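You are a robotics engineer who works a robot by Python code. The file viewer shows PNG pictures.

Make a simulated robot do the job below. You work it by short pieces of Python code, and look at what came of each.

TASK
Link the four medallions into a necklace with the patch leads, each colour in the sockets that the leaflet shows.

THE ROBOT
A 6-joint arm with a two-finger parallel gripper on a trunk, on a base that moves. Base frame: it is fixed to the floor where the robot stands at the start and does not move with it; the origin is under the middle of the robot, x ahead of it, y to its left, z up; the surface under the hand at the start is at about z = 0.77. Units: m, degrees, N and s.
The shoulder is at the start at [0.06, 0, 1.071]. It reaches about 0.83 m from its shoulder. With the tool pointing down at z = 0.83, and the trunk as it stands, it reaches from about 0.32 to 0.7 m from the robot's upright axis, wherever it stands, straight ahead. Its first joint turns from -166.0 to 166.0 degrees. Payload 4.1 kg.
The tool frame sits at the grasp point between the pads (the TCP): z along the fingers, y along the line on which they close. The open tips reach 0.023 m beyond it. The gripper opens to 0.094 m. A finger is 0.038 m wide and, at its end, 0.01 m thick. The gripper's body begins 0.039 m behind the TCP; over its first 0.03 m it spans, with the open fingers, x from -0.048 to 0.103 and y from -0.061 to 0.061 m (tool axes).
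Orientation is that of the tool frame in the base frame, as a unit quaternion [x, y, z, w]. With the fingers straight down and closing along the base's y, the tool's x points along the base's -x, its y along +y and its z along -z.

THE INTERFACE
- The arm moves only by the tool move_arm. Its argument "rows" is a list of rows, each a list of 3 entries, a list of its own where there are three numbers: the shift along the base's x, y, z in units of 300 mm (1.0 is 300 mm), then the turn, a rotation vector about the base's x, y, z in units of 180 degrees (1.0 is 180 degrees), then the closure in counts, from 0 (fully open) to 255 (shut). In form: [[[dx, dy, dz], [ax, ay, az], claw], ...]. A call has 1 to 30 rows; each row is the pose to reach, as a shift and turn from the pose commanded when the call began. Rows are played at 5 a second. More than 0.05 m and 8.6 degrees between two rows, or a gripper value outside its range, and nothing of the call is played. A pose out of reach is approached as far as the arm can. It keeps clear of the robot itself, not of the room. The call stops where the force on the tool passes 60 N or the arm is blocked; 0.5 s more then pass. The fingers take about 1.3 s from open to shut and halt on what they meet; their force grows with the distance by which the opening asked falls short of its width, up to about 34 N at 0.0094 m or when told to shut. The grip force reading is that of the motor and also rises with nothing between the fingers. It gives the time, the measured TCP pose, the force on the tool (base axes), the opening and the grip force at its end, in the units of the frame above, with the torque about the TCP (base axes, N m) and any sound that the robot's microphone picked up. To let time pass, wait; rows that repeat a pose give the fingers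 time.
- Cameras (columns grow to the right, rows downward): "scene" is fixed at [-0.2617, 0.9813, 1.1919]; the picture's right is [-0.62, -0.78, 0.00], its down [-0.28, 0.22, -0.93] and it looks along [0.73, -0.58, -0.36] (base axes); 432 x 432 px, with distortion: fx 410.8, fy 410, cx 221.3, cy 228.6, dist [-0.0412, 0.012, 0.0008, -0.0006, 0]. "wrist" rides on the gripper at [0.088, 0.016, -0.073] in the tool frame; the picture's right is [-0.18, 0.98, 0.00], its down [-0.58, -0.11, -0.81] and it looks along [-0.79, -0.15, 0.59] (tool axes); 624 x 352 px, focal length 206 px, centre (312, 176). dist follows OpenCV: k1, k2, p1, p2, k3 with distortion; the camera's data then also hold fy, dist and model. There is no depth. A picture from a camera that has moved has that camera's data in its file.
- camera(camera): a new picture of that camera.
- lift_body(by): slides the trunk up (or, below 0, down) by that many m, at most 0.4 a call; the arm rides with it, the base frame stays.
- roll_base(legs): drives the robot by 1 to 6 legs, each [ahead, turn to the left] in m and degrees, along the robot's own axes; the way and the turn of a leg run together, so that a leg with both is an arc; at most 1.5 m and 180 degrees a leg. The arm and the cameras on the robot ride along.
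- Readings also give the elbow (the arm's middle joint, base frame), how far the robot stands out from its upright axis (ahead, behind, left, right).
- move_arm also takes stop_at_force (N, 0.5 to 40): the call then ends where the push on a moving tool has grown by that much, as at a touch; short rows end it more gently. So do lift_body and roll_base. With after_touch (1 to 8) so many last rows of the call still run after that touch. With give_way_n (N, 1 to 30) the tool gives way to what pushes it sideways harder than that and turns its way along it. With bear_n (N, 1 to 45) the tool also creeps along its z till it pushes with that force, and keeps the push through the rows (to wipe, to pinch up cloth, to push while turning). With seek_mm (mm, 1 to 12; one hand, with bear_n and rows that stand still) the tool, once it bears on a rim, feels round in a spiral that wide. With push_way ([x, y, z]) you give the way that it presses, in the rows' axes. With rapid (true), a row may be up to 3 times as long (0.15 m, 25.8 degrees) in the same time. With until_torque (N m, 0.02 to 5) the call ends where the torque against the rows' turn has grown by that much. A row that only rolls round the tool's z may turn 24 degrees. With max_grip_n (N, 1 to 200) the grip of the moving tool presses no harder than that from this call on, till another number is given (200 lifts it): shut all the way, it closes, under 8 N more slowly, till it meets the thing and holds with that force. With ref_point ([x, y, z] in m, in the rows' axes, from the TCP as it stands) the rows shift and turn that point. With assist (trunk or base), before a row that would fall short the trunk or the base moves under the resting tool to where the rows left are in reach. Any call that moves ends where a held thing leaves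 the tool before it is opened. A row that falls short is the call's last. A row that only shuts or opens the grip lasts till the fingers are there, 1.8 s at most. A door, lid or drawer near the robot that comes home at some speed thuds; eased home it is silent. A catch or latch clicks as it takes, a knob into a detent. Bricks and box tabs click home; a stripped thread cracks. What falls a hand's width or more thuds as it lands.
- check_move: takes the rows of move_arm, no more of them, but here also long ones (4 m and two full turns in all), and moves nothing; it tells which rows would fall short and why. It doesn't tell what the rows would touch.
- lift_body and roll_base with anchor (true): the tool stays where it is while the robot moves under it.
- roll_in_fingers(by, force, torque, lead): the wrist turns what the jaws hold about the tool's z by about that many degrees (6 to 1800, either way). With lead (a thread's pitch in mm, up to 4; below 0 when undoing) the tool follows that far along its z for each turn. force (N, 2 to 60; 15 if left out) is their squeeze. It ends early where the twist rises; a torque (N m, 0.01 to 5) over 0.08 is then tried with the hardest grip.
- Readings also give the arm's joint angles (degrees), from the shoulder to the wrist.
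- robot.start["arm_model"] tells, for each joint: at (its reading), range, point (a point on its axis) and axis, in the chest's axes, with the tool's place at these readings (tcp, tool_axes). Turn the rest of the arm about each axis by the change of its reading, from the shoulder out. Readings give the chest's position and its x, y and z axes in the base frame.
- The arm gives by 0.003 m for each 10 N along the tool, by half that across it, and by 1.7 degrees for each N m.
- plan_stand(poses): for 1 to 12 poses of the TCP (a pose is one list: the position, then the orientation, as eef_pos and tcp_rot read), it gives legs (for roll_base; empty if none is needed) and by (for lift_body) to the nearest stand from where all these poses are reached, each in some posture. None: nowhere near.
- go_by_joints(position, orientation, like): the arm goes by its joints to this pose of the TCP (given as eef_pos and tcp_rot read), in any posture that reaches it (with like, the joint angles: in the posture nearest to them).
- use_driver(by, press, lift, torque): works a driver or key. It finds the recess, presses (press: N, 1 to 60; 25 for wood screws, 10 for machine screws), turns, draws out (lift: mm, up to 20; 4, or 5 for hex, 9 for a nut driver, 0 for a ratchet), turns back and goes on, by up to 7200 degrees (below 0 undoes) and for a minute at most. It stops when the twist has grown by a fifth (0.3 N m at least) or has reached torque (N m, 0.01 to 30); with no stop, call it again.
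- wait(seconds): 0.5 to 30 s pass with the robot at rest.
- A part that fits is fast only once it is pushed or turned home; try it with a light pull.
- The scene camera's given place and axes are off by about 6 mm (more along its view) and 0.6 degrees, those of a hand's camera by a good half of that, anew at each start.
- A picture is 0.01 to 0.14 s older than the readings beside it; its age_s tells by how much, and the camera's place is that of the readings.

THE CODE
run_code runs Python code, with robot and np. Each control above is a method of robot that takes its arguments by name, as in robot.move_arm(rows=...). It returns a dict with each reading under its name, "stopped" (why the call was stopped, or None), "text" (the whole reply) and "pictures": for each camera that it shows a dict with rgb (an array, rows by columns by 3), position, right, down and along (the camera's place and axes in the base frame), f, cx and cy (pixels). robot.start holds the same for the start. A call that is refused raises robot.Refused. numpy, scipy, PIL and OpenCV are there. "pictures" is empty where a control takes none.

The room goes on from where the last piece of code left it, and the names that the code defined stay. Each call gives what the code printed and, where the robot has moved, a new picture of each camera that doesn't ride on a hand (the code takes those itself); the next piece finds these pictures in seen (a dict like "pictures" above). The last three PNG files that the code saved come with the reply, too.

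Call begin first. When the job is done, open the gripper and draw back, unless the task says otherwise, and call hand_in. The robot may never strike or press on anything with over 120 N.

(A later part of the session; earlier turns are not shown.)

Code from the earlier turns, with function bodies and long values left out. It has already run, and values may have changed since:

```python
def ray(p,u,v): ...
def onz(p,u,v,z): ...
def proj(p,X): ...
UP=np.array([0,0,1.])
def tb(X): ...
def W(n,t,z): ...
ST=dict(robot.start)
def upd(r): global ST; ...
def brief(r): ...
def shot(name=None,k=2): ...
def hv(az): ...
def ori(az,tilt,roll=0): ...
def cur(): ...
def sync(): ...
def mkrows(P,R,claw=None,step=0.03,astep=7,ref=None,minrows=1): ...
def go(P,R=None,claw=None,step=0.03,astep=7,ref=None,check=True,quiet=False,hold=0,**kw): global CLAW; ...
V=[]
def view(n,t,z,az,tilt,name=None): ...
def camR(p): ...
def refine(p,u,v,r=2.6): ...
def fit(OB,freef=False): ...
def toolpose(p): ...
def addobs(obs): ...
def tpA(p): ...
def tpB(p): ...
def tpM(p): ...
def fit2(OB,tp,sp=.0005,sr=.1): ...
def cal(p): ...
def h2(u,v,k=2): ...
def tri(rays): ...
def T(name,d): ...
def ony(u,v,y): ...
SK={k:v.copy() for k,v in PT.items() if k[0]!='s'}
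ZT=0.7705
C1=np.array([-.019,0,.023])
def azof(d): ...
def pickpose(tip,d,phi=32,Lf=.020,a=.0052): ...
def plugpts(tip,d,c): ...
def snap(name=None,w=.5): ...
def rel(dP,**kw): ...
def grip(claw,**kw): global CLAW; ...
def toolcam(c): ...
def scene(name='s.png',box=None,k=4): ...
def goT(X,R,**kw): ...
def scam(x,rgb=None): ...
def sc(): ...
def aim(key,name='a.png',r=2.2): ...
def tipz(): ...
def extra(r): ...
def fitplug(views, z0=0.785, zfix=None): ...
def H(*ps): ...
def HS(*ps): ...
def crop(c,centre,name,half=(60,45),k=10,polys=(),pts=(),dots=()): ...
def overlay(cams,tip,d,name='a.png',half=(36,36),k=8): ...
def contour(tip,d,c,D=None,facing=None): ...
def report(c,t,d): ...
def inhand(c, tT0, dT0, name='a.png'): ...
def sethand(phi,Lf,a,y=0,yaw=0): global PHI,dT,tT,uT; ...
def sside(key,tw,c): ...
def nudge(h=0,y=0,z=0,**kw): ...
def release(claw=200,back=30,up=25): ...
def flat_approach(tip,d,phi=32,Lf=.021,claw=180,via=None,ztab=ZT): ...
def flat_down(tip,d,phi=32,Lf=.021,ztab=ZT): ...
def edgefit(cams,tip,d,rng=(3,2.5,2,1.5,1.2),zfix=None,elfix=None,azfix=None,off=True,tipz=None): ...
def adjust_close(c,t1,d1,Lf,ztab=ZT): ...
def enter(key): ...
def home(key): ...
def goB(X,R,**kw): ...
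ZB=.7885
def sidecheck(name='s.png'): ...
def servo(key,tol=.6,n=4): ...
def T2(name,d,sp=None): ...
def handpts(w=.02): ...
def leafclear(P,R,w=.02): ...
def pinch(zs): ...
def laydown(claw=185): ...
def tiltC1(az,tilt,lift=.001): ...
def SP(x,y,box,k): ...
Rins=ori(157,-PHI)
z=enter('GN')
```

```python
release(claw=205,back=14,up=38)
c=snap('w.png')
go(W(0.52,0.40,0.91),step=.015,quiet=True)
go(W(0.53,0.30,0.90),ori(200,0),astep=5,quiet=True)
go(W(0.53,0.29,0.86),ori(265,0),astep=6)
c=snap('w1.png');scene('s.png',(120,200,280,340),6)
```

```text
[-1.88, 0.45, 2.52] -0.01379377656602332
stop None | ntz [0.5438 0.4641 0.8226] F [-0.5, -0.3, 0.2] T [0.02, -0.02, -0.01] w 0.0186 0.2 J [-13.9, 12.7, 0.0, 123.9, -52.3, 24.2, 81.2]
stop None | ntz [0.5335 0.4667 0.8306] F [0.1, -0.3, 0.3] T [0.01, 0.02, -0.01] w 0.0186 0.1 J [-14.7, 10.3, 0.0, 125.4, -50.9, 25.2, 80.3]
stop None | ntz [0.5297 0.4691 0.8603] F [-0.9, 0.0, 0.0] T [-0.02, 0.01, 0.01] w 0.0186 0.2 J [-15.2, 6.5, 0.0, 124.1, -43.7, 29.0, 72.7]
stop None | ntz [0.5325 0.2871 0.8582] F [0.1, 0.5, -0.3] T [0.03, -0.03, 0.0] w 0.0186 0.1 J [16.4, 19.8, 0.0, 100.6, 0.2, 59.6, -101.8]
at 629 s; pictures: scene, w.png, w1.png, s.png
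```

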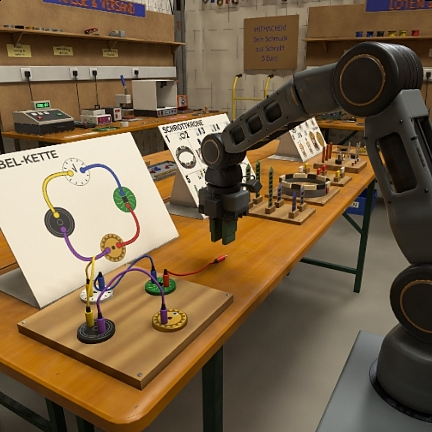

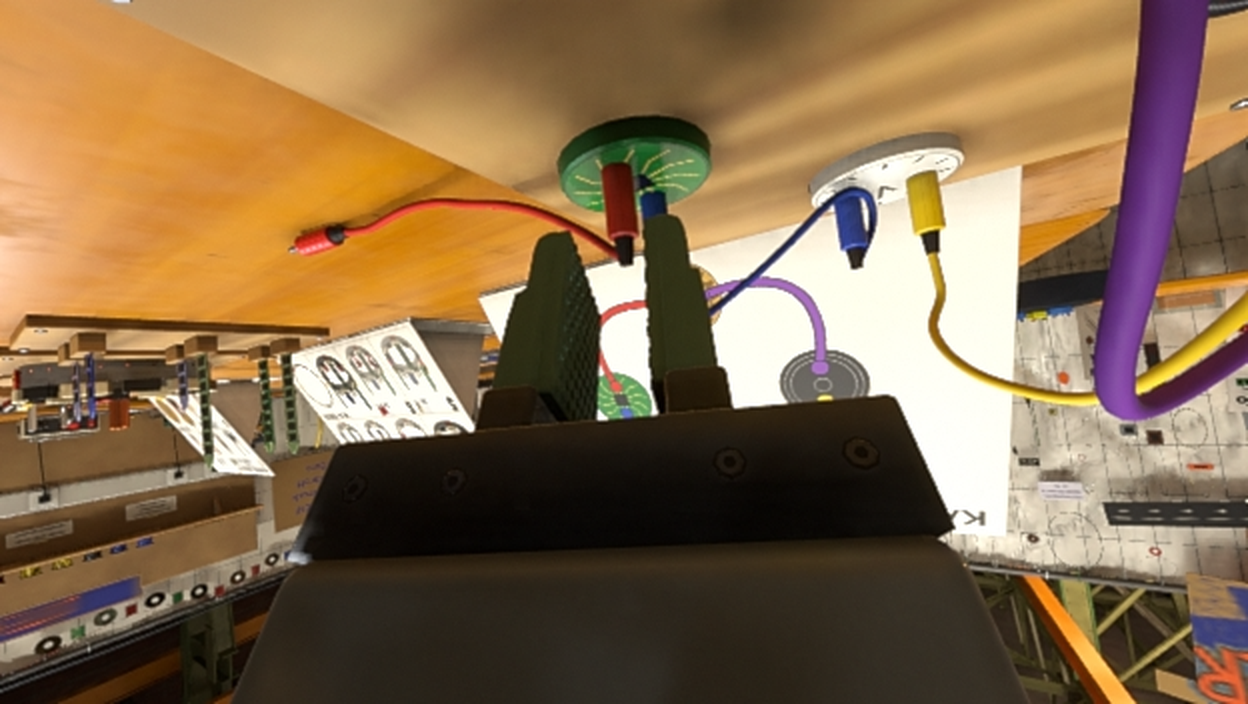

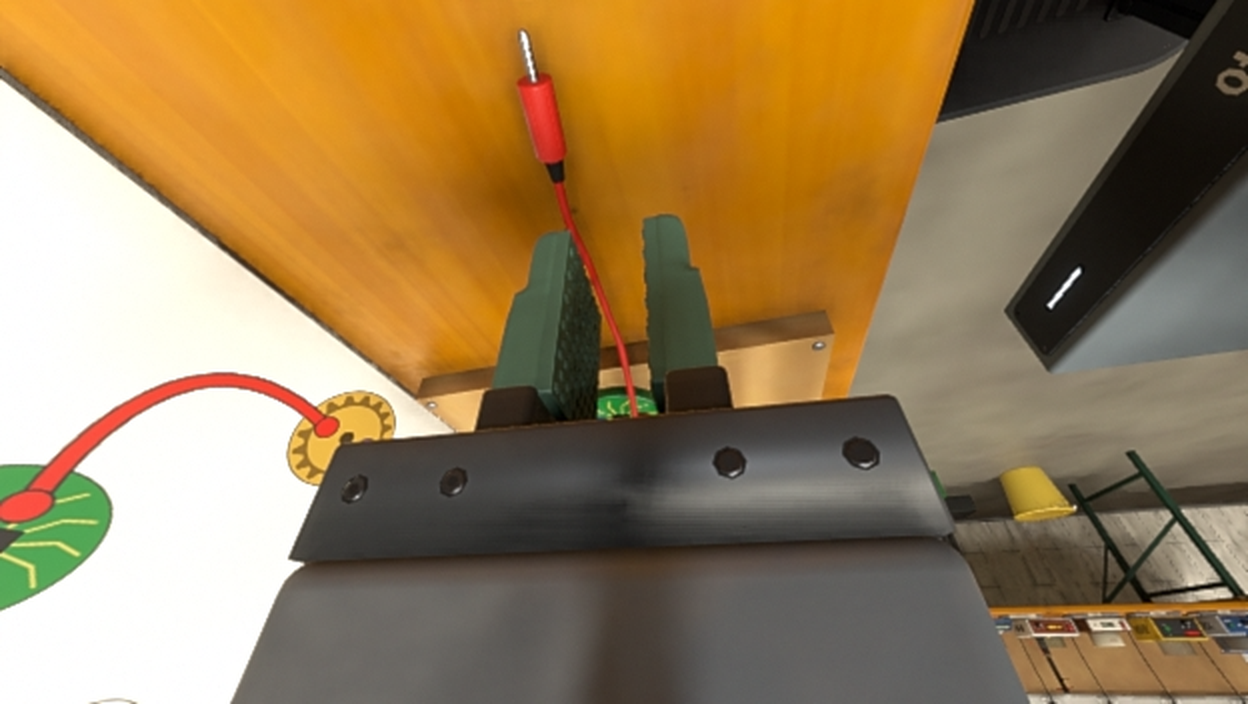

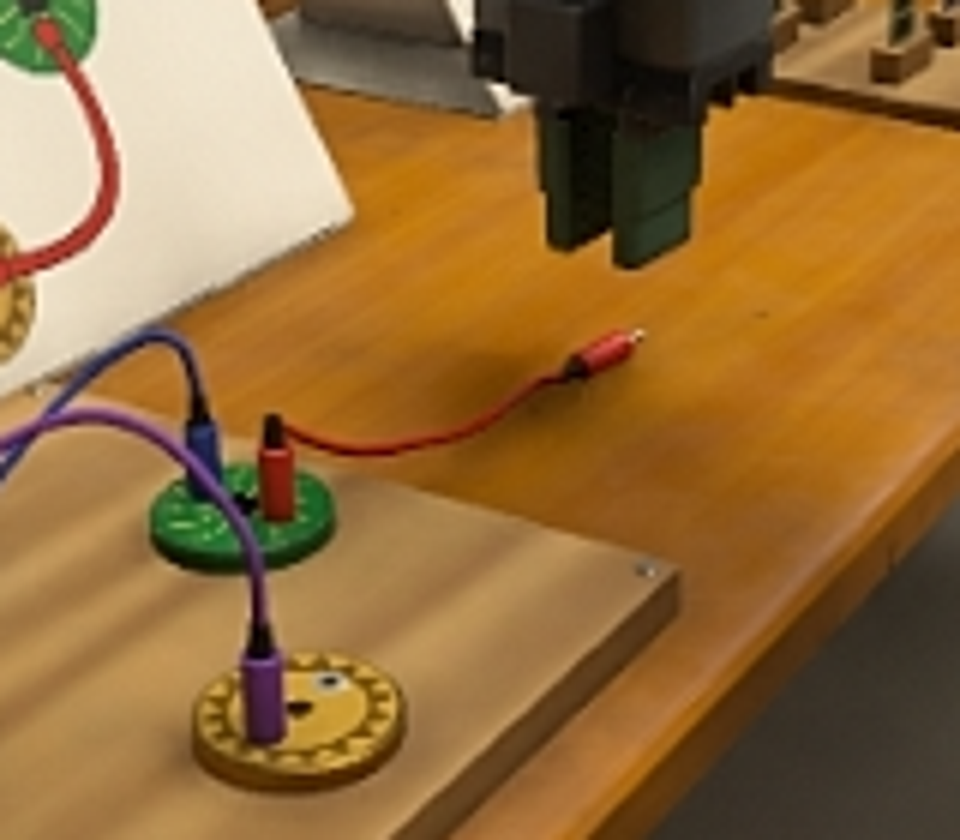

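```python
t1,d1=fitplug([(c,H((522,30),(535,80),(550,160),(558,182)),1)],zfix=ZT+.00575)
t1,d1=edgefit([c],t1,d1,zfix=ZT+.00575,elfix=0)
def boxdist(Q,lo,hi):
    return np.linalg.norm(np.maximum(np.maximum(lo-Q,Q-hi),0),axis=1).min()
HB=[((-.032,-.061,-.095),(.032,.061,-.039)),((-.048,-.022,-.095),(-.032,.022,-.039)),((-.019,-.028,-.039),(.019,.028,.023)),((-.045,-.045,-.177),(.045,.045,-.095)),((.075,0,-.10),(.115,.034,-.058))]
def clear(P,R,Q):
    q=(Q-P)@R
    return round(1e3*min(min(boxdist(q,np.array(a),np.array(b)) for a,b in HB),(np.linalg.norm(q-[0,0,-.177],axis=1)-.07).min()),1)
Qb=np.array([W(n,t,ZB) for n in np.arange(.445,.714,.004) for t in np.arange(.404,.6,.004)])
Qp={k:np.array([SK[k]+UP*z for z in np.arange(0,h,.004)]) for k,h in (('GN',.038),('GF',.06),('OL',.085))}
for A_,bn,bt in ((270,.55,.29),(270,.48,.33),(280,.49,.325),(280,.50,.315),(290,.50,.315),(290,.51,.31),(280,.51,.31),(275,.49,.325)):
    B=W(bn,bt,ZT+.00575);P,R=pickpose(B+hv(A_)*.05,hv(A_),33,.0185)
    print(A_,bn,bt,'span',round(np.linalg.norm(B-SK['GN']-UP*.034)*1e3),'board',clear(P,R,Qb),{k:clear(P,R,Q)-6 for k,Q in Qp.items()},robot.check_move(rows=mkrows(P,R,None,.1,20))['text'][:90])
```

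```text
tip [0.5487 0.237  0.7758] az 258.9 el -1.0 mid [0.5539 0.2635 0.7763] boot [0.5583 0.286  0.7767] rms 0.56
tip [0.5485 0.236  0.7762] az 259.7 el -0.0 mid [0.5533 0.2625 0.7763] boot [0.5574 0.2851 0.7763] rms 0.13 [-0.  0.]
270 0.55 0.29 span 174 board 28.0 {'GN': np.float64(-5.5), 'GF': np.float64(-9.1), 'OL': np.float64(62.900000000000006)} every row is in reach
270 0.48 0.33 span 160 board 6.2 {'GN': np.float64(30.4), 'GF': np.float64(46.6), 'OL': np.float64(12.7)} every row is in reach
280 0.49 0.325 span 159 board 7.6 {'GN': np.float64(37.3), 'GF': np.float64(59.3), 'OL': np.float64(22.7)} every row is in reach
280 0.5 0.315 span 163 board 13.0 {'GN': np.float64(32.8), 'GF': np.float64(49.7), 'OL': np.float64(30.0)} every row is in reach
290 0.5 0.315 span 163 board 12.9 {'GN': np.float64(45.3), 'GF': np.float64(69.4), 'OL': np.float64(42.3)} every row is in reach
290 0.51 0.31 span 164 board 15.8 {'GN': np.float64(42.9), 'GF': np.float64(63.099999999999994), 'OL': np.float64(43.9)} every row is in reach
280 0.51 0.31 span 164 board 15.7 {'GN': np.float64(25.2), 'GF': np.float64(40.6), 'OL': np.float64(33.7)} every row is in reach
275 0.49 0.325 span 159 board 8.0 {'GN': np.float64(31.5), 'GF': np.float64(48.1), 'OL': np.float64(18.4)} every row is in reach
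at 633 s; pictures: scene
```

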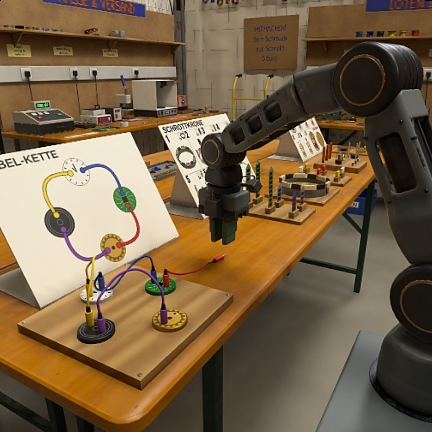

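```python
R=ori(azof(d1),0);Pp=t1-d1*.014;Pp[2]=ZT+.023
go(Pp+UP*.025,R,claw=190,step=.01)
c=snap()
t1,d1=edgefit([c],t1,d1,zfix=ZT+.00575,elfix=0);report(c,t1,d1)
Pp=t1-d1*.014;Pp[2]=ZT+.023
go(Pp+UP*.018,R,step=.005,quiet=True)
pinch(ZT)
rel(UP*.006,step=.003)
c=snap('w.png');boot=np.array([-.036,0,.018])
```

```text
stop None | ntz [0.5529 0.2477 0.8182] F [0.0, 0.7, -0.1] T [0.02, 0.0, 0.0] w 0.0245 0.0 J [20.2, 28.4, 0.0, 95.3, 0.0, 56.3, -100.1]
tip [0.5435 0.2408 0.7763] az 249.3 el 0.1 mid [0.553  0.2661 0.7762] boot [0.5612 0.2876 0.7762] rms 0.13 [-0. -0.]
tip in tool [ 7.9  7.6 41.8] phi 90.0 yaw 10.3 Lf 13.9 a -18.5 ygrip 1.3
stop stopped in row 3: the force on the tool changed by as much as was asked; the commanded pose now lies on the row's line, as far along as the tool got | ntz [0.5497 0.2516 0.8041] F [-0.1, -0.2, 0.8] T [0.02, -0.02, 0.0] w 0.0245 0.3 J [19.8, 29.0, 0.0, 96.9, 0.0, 54.0, -99.7]
surface z 0.7815340899099938
Traceback (most recent call last):
  File "code110", line 7, in <module>
    pinch(ZT)
    ~~~~~^^^^
  File "code71", line 6, in pinch
    assert zb<zs+.0025
           ^^^^^^^^^^^
AssertionError
at 642 s; pictures: scene
```

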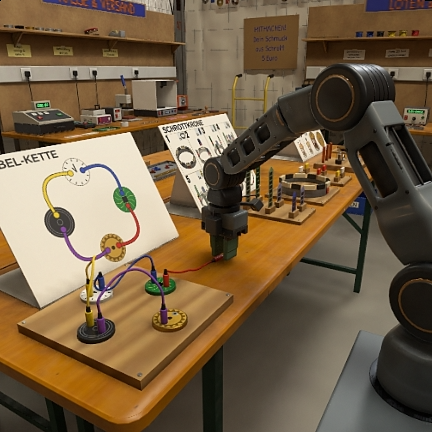

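```python
c0=snap('w.png')
rel(UP*.02,step=.005)
for i in range(3):
    c=snap('w1.png',1.5)
    t1,d1=edgefit([c],t1,d1,zfix=ZT+.00575,elfix=0,rng=(8,6,4,3,2.5,2,1.5,1.2))
overlay([c],t1,d1,'b.png',half=(45,45),k=8)
```

```text
stop None | ntz [0.551  0.2504 0.822 ] F [-0.7, 0.2, 0.5] T [0.01, -0.03, -0.01] w 0.0245 0.1 J [19.9, 27.5, 0.0, 95.8, 0.0, 56.6, -99.7]
tip [0.5443 0.2555 0.7763] az 246.5 el 0.0 mid [0.5551 0.2802 0.7763] boot [0.5643 0.3013 0.7762] rms 0.25 [ 0. -0.]
tip [0.5434 0.2685 0.7763] az 237.5 el 0.1 mid [0.5579 0.2912 0.7762] boot [0.5703 0.3106 0.7762] rms 0.23 [ 0. -0.]
tip [0.5439 0.2687 0.7763] az 238.6 el -0.0 mid [0.558  0.2917 0.7763] boot [0.57   0.3113 0.7763] rms 0.2 [-0.  0.]
at 648 s; pictures: scene, w.png, w1.png, b.png
```

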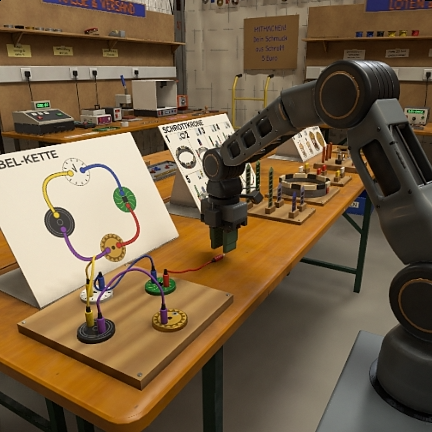

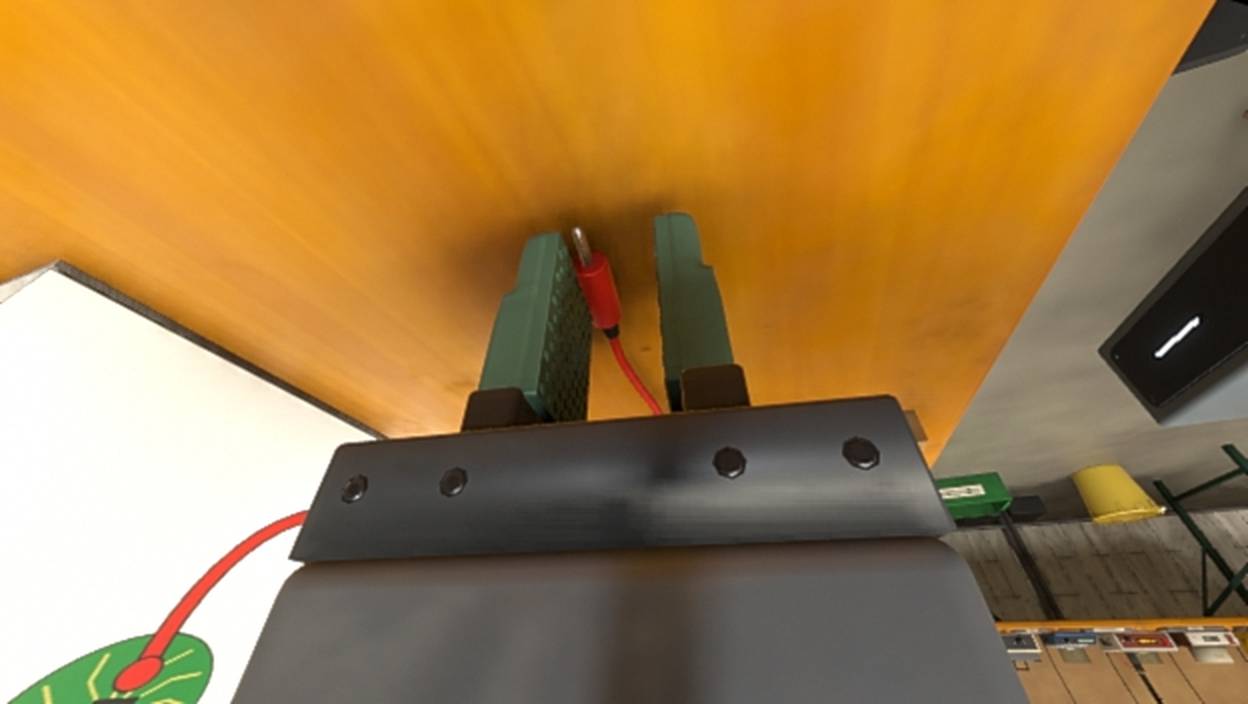

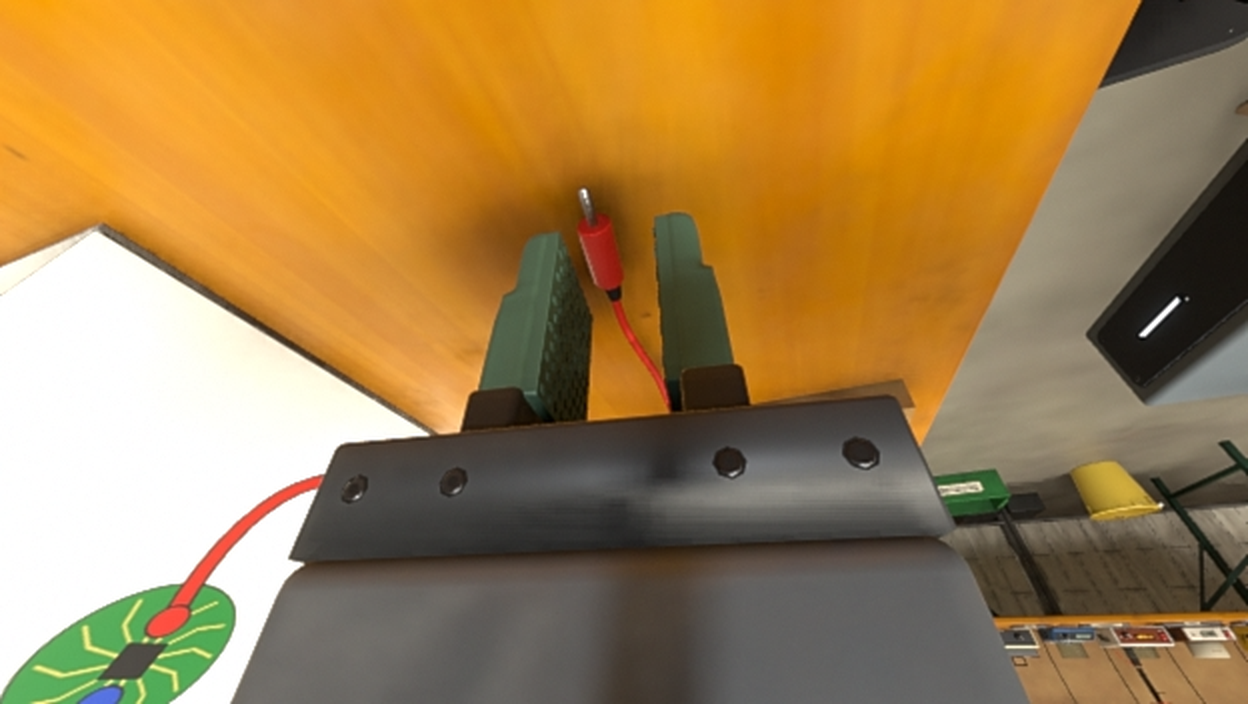

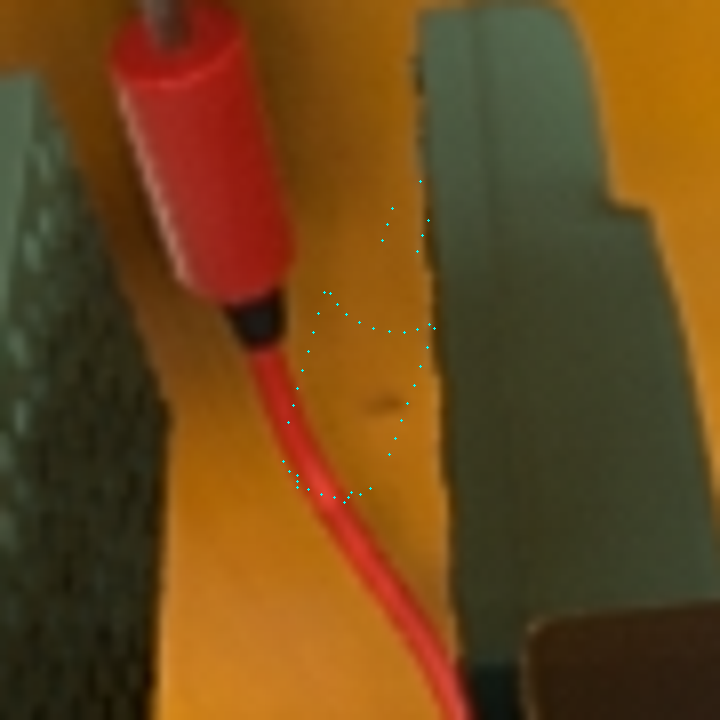

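```python
cA=cal(V[-7]);print(tb(cA['P']),tb(c0['P']),tb(c['P']))
t1,d1=fitplug([(c,H((583,187),(592,221),(609,283),(616,299)),1),(c0,H((576,226),(588,261),(606,322),(614,337)),1),(cA,H((522,30),(535,80),(550,160),(558,182)),1)])
t1,d1=edgefit([c,cA],t1,d1)
overlay([c,cA],t1,d1,'b.png',half=(40,45),k=7);report(c,t1,d1)
```

```text
[0.53218813 0.28695349 0.85963707] [0.54913514 0.25177935 0.80457165] [0.55074417 0.251295   0.8223378 ]
tip [0.5565 0.2389 0.7669] az 260.9 el -7.3 mid [0.5607 0.2654 0.7704] boot [0.5643 0.2879 0.7733] rms 3.53
tip [0.5534 0.233  0.7804] az 259.7 el 3.9 mid [0.5582 0.2595 0.7785] boot [0.5623 0.2821 0.777 ] rms 0.21 [-3.7 -1.2  2.4  1.3]
tip in tool [17.4 -5.8 42. ] phi 93.8 yaw -0.1 Lf 21.1 a -21.4 ygrip -5.7
at 648 s; pictures: b.png
```

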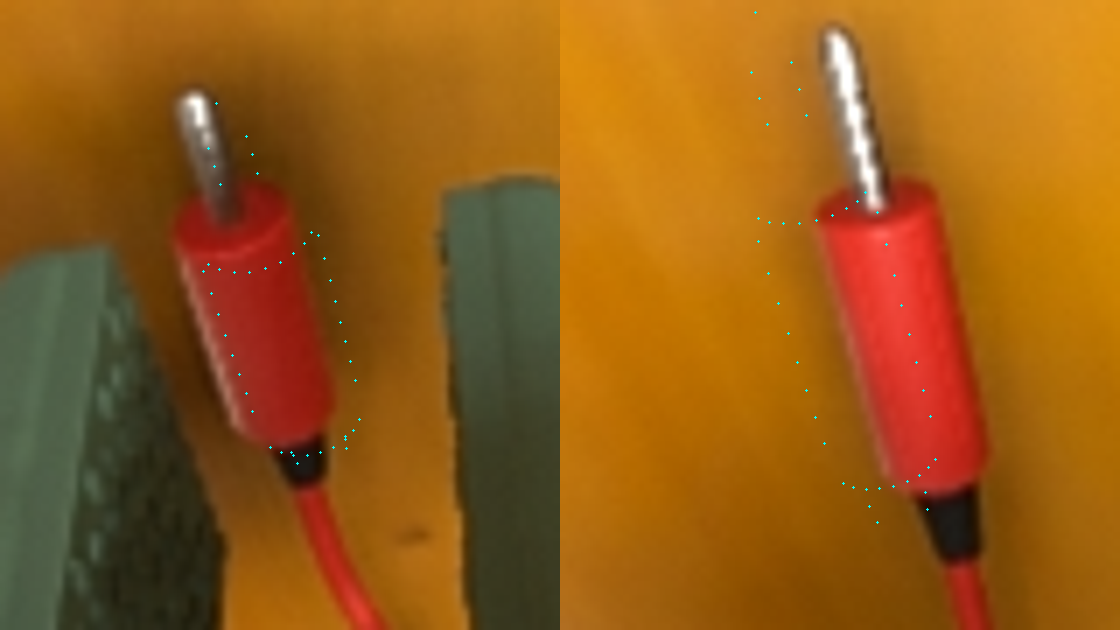

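```python
c=snap('w.png')
t1,d1=fitplug([(c,H((583,187),(592,221),(609,283),(616,299)),1)],zfix=ZT+.00575)
t1,d1=edgefit([c],t1,d1,zfix=ZT+.00575,elfix=0);report(c,t1,d1)
R=ori(azof(d1),0);Pp=t1-d1*.014;Pp[2]=ZT+.023
go(Pp+UP*.02,R,claw=180,step=.005,hold=2)
c=snap('w1.png',1)
t1,d1=edgefit([c],t1,d1,zfix=ZT+.00575,elfix=0);report(c,t1,d1)
overlay([c],t1,d1,'b.png',half=(45,45),k=8)
```

```text
tip [0.5561 0.2332 0.7757] az 259.7 el -1.2 mid [0.561  0.2598 0.7763] boot [0.5651 0.2824 0.7768] rms 0.71
tip [0.5565 0.2325 0.7763] az 260.4 el 0.1 mid [0.561  0.2591 0.7763] boot [0.5648 0.2818 0.7762] rms 0.26 [-0. -0.]
tip in tool [17.4 -9.  46.1] phi 90.0 yaw -0.8 Lf 22.5 a -23.1 ygrip -8.4
stop None | ntz [0.5597 0.2466 0.8133] F [0.4, -0.6, 0.6] T [0.01, -0.01, 0.0] w 0.0276 0.1 J [20.2, 30.0, 0.0, 93.6, 0.0, 56.3, -100.5]
tip [0.5563 0.2346 0.7764] az 259.3 el 0.3 mid [0.5613 0.2611 0.7762] boot [0.5656 0.2837 0.7761] rms 0.35 [-0. -0.]
tip in tool [11.6  1.3 37.3] phi 90.2 yaw 0.8 Lf 16.6 a -14.4 ygrip 0.9
at 651 s; pictures: scene, w.png, w1.png, b.png
```

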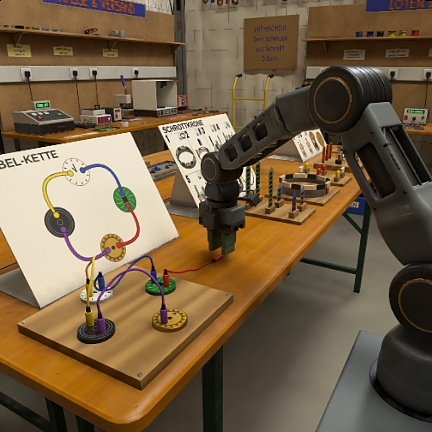

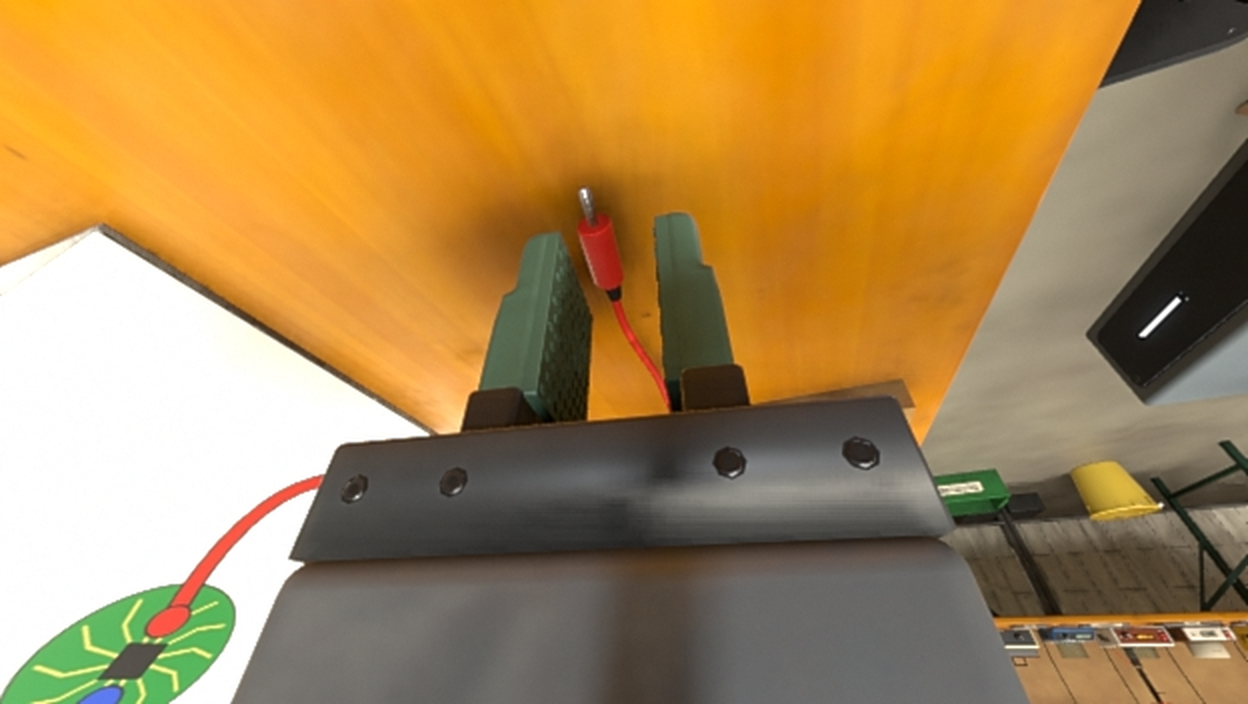

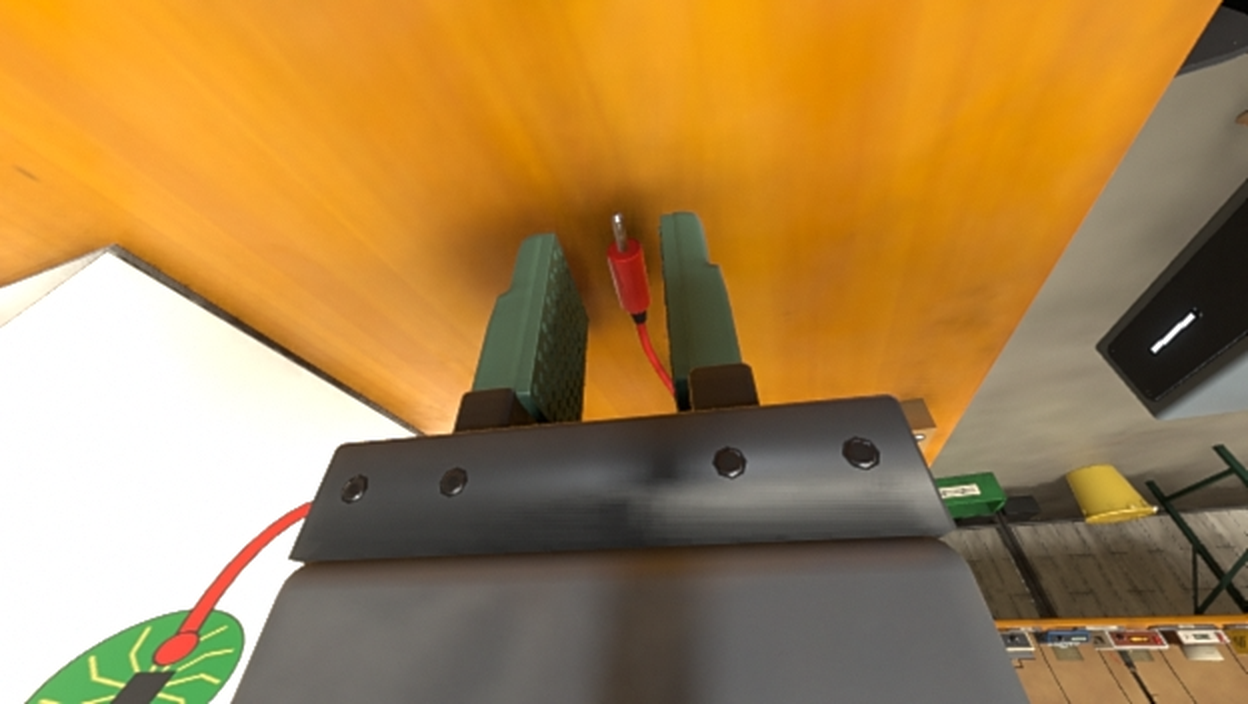

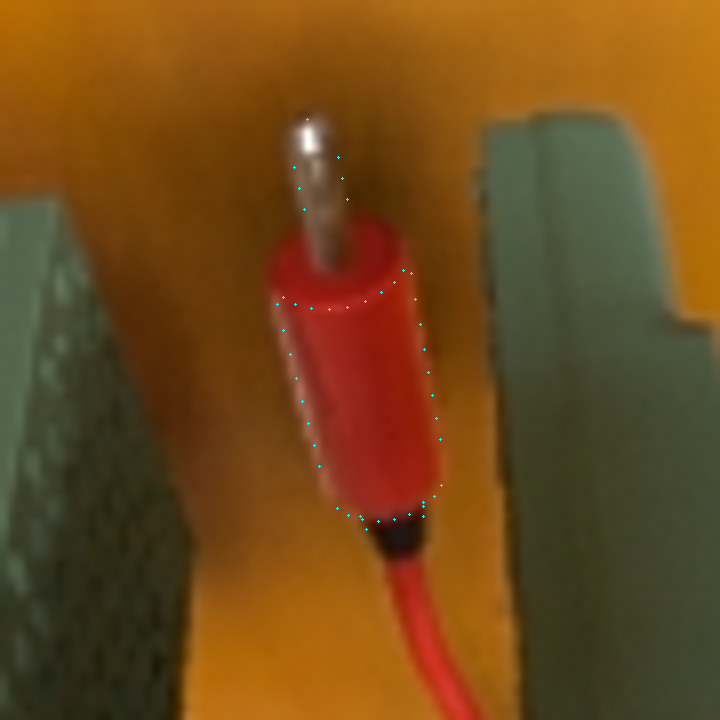

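```python
Pp=t1-d1*.0135;Pp[2]=ZT+.023
go(Pp+UP*.016,R,step=.005,quiet=True)
pinch(ZT)
rel(UP*.007,step=.003)
boot=np.array([-.0365,0,.018])
goB(W(0.535,0.300,ZT+.013),ori(268,0),step=.006,astep=3,stop_at_force=3,quiet=True)
goB(W(0.505,0.314,ZT+.013),ori(279,0),step=.006,astep=3,stop_at_force=3)
c=snap('w.png');scene('s.png',(120,200,280,340),6)
```

```text
stop stopped in row 10: the force on the tool changed by as much as was asked; the commanded pose now lies on the row's line, as far along as the tool got | ntz [0.5603 0.2477 0.7941] F [0.7, -0.1, 0.6] T [-0.01, 0.03, 0.0] w 0.0276 0.0 J [19.9, 31.6, 0.0, 94.8, 0.0, 53.6, -100.3]
surface z 0.7708841697162194
stop None | ntz [0.5586 0.2468 0.7936] F [-0.9, -0.5, -0.1] T [-0.02, -0.03, 0.0] w 0.0105 33.9 J [20.0, 31.5, 0.0, 94.8, 0.0, 53.6, -100.3]
stop None | ntz [0.5582 0.2479 0.8014] F [0.8, 1.0, -1.1] T [-0.01, -0.02, 0.02] w 0.0105 34.1 J [19.9, 30.7, 0.0, 94.7, 0.0, 54.5, -100.3]
stop None | ntz [0.5104 0.2783 0.8001] F [-0.7, -0.4, 0.1] T [-0.01, 0.02, 0.0] w 0.0107 33.9 J [18.5, 22.2, 0.0, 108.4, 0.3, 49.5, -118.0]
at 662 s; pictures: scene, w.png, s.png
```

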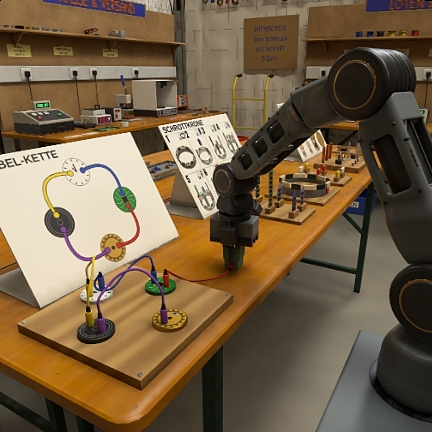

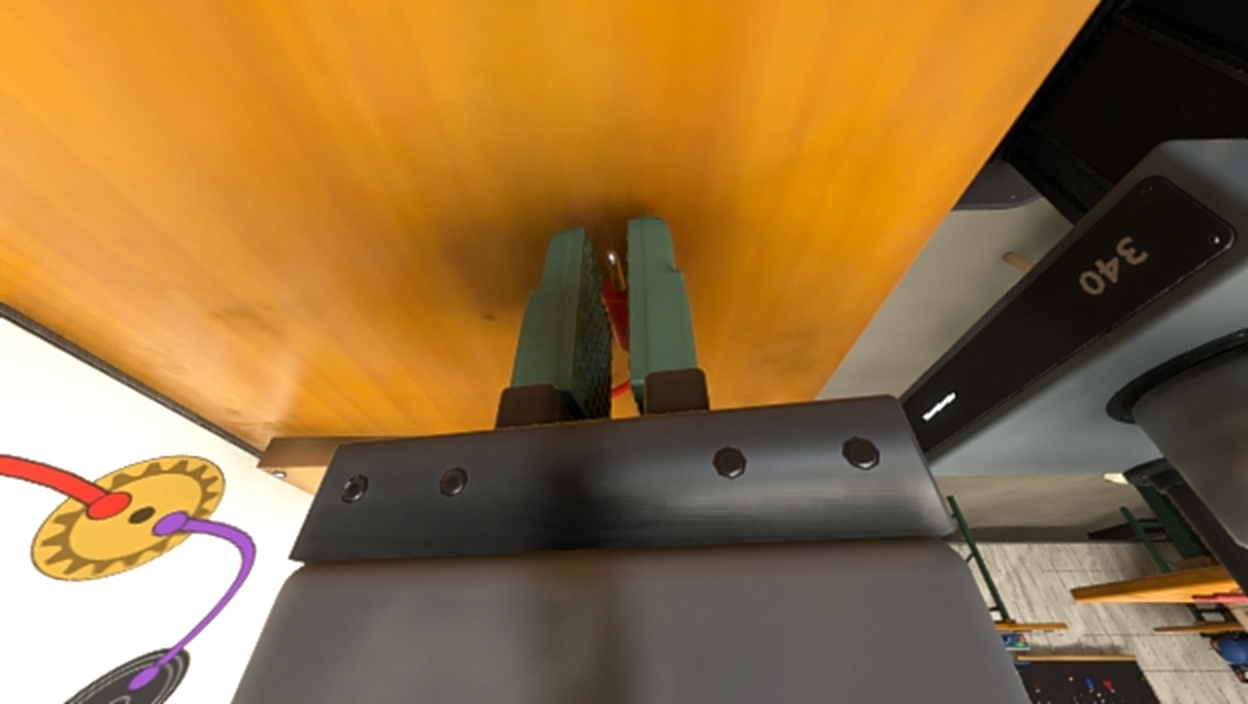

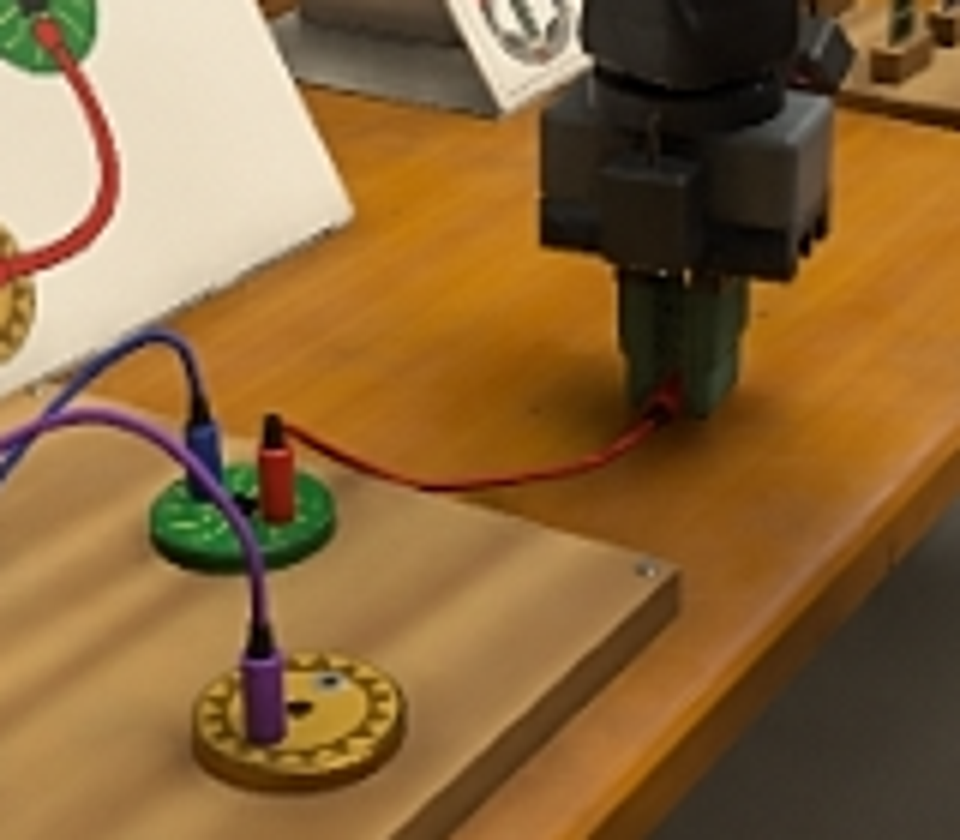

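```python
r_=rel(-UP*.012,step=.001,stop_at_force=2.5)
grip(218)
c=snap('w.png');print('C1 z',(c['P']+c['R']@C1)[2])
tiltC1(279,30,lift=.0008)
tiltC1(279,57,lift=0)
c=snap('w1.png');zc=(c['P']+c['R']@C1)[2];print('C1 z',zc,ST.get('mean force'))
scene('s.png',(120,200,280,340),6)
```

```text
stop stopped in row 9: the force on the tool changed by as much as was asked; the commanded pose now lies on the row's line, as far along as the tool got | ntz [0.509  0.2801 0.7952] F [-0.3, 0.6, 2.0] T [-0.01, -0.02, 0.02] w 0.0108 34.2 J [18.4, 22.8, 0.0, 108.9, 0.3, 48.5, -117.9]
stop None | ntz [0.5089 0.2802 0.7952] F [0.1, 0.6, 0.6] T [0.01, 0.01, 0.0] w 0.0136 0.1 J [18.4, 22.8, 0.0, 108.9, 0.3, 48.5, -117.9]
C1 z 0.7713311734370605
stop None | ntz [0.5069 0.2924 0.8021] F [-0.1, 0.5, -0.2] T [-0.03, 0.0, 0.02] w 0.0135 0.1 J [5.1, 19.3, 0.0, 117.8, -44.3, 43.9, -71.8]
stop None | ntz [0.5065 0.3072 0.8007] F [0.7, -0.3, 0.2] T [0.01, 0.0, 0.01] w 0.0135 0.2 J [-5.9, 25.7, 0.0, 121.4, -73.6, 60.9, -38.3]
C1 z 0.7717463599661808 [0.15, -0.38, 0.2]
at 672 s; pictures: scene, w.png, w1.png, s.png
```

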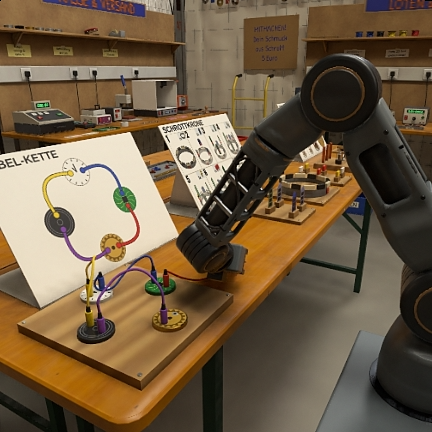

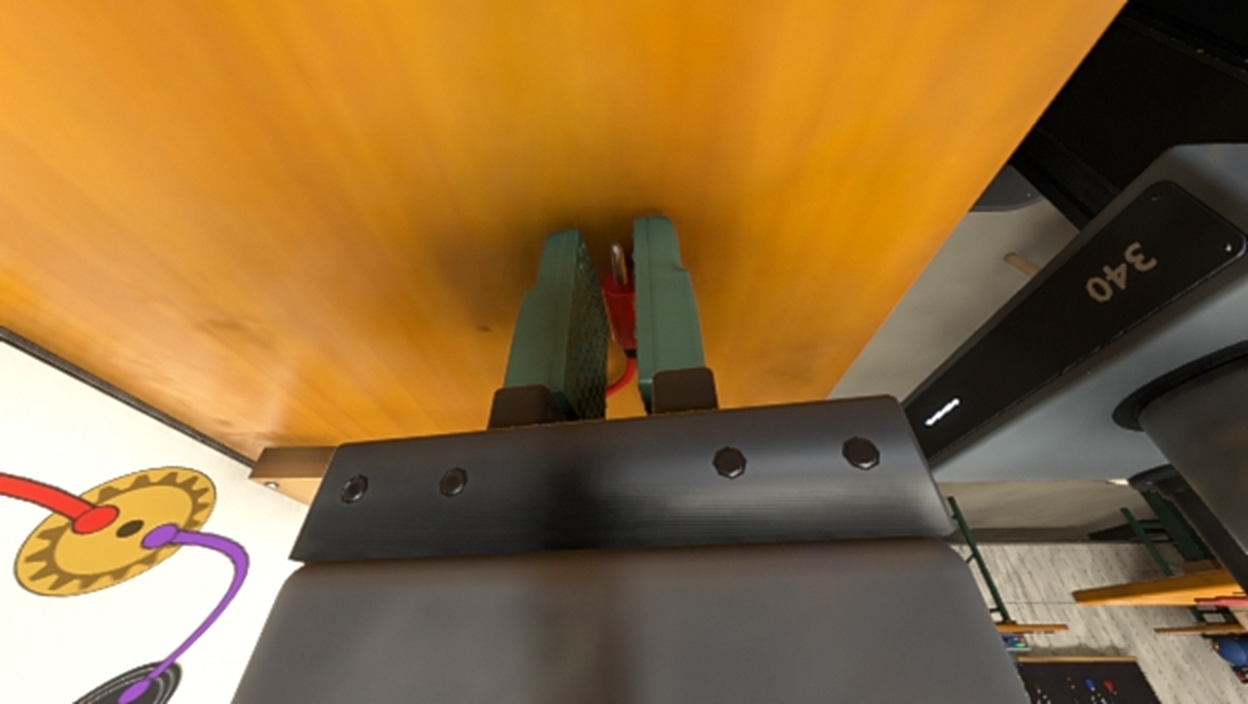

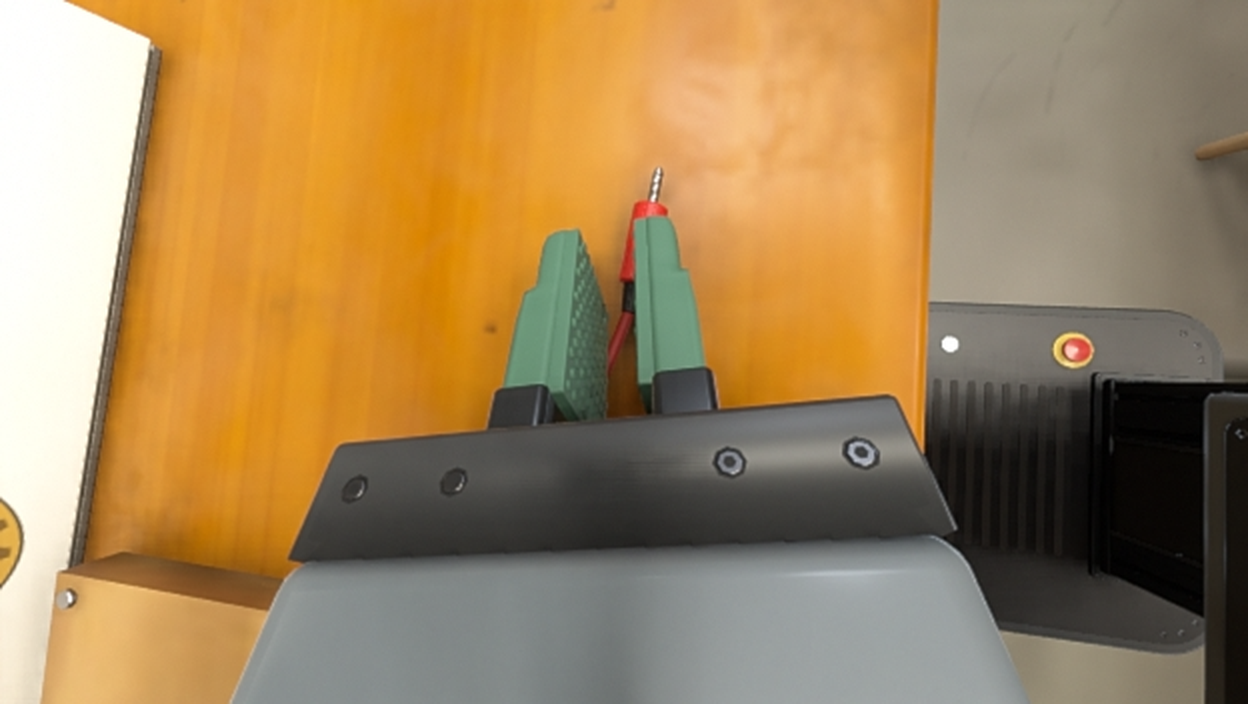

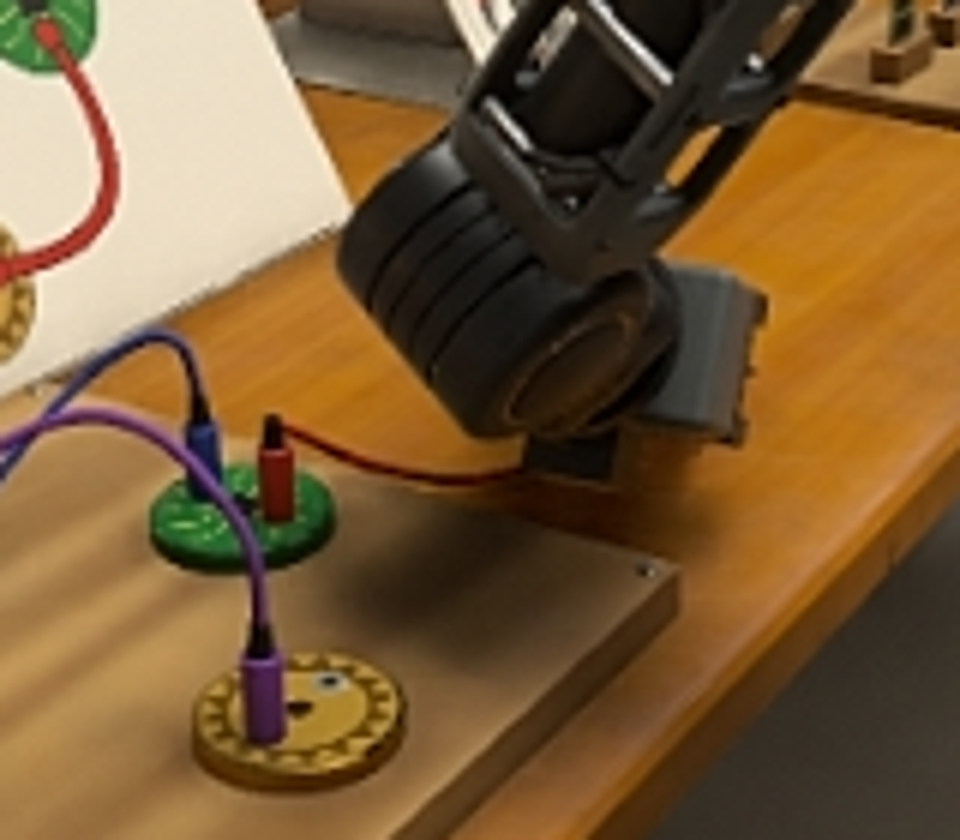

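```python
t1,d1=fitplug([(c,H((659,168),(652,206),None,(627,312)),1)],zfix=ZT+.00575)
overlay([c],t1,d1,'a.png',half=(45,45),k=8);report(c,t1,d1)
P,R=pickpose(t1,d1,33,.0185)
print(clear(P,R,Qb),{k:clear(P,R,Q)-6 for k,Q in Qp.items()})
```

```text
tip [0.5001 0.2492 0.7758] az 260.9 el -0.9 mid [0.5044 0.2758 0.7762] boot [0.508  0.2985 0.7766] rms 0.46
tip in tool [10.3 15.7 61. ] phi 31.9 yaw 18.5 Lf 36.3 a 4.6 ygrip 4.6
23.8 {'GN': np.float64(1.5999999999999996), 'GF': np.float64(5.4), 'OL': np.float64(51.8)}
at 672 s; pictures: a.png
```

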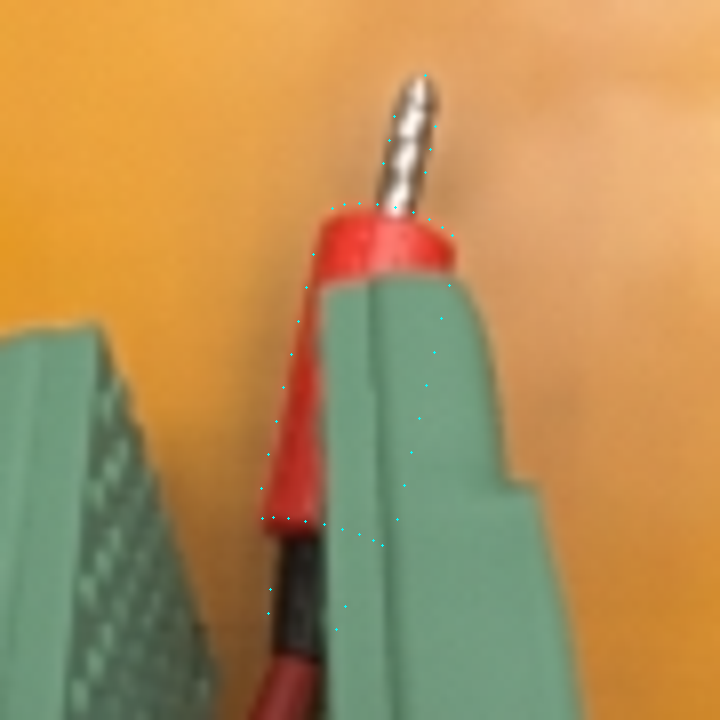

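```python
g=t1-d1*.034   # grip point on the handle
for az in (266,268,270):
    P,R=pickpose(g+hv(az)*.034,hv(az),33,.0185);print(az,clear(P,R,Qb),{k:clear(P,R,Q)-6 for k,Q in Qp.items()})
az=268;P,R=pickpose(g+hv(az)*.034,hv(az),33,.0185)
grip(180)
go(P+UP*.002,R,step=.004,astep=2,stop_at_force=3,hold=2)
c=snap('w1.png');print('C1 z',(c['P']+c['R']@C1)[2])
t2,d2=edgefit([c],t1,d1,zfix=ZT+.00575,elfix=0,rng=(4,3,2.5,2,1.5,1.2));report(c,t2,d2)
overlay([c],t2,d2,'a.png',half=(45,45),k=8)
scene('s.png',(120,200,280,340),6)
```

```text
266 22.7 {'GN': np.float64(5.6), 'GF': np.float64(14.5), 'OL': np.float64(44.9)}
268 23.0 {'GN': np.float64(8.8), 'GF': np.float64(19.1), 'OL': np.float64(43.7)}
270 23.3 {'GN': np.float64(12.3), 'GF': np.float64(23.8), 'OL': np.float64(43.0)}
stop None | ntz [0.5063 0.3072 0.8006] F [0.0, -0.1, -0.2] T [-0.01, -0.01, -0.01] w 0.0273 0.0 J [-5.9, 25.7, 0.0, 121.4, -73.6, 60.9, -38.2]
stop None | ntz [0.5063 0.2883 0.799 ] F [0.7, -0.4, 0.2] T [0.01, 0.01, 0.0] w 0.0273 0.2 J [-3.3, 29.3, 0.0, 115.3, -65.9, 66.4, -38.9]
C1 z 0.7704938523123831
tip [0.5029 0.2473 0.7763] az 264.0 el 0.0 mid [0.5058 0.2741 0.7762] boot [0.5082 0.297  0.7762] rms 0.15 [ 0. -0.]
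tip in tool [ 3.7  2.  47.4] phi 32.9 yaw 4.2 Lf 18.9 a 5.7 ygrip -0.6
at 676 s; pictures: scene, w1.png, a.png, s.png
```

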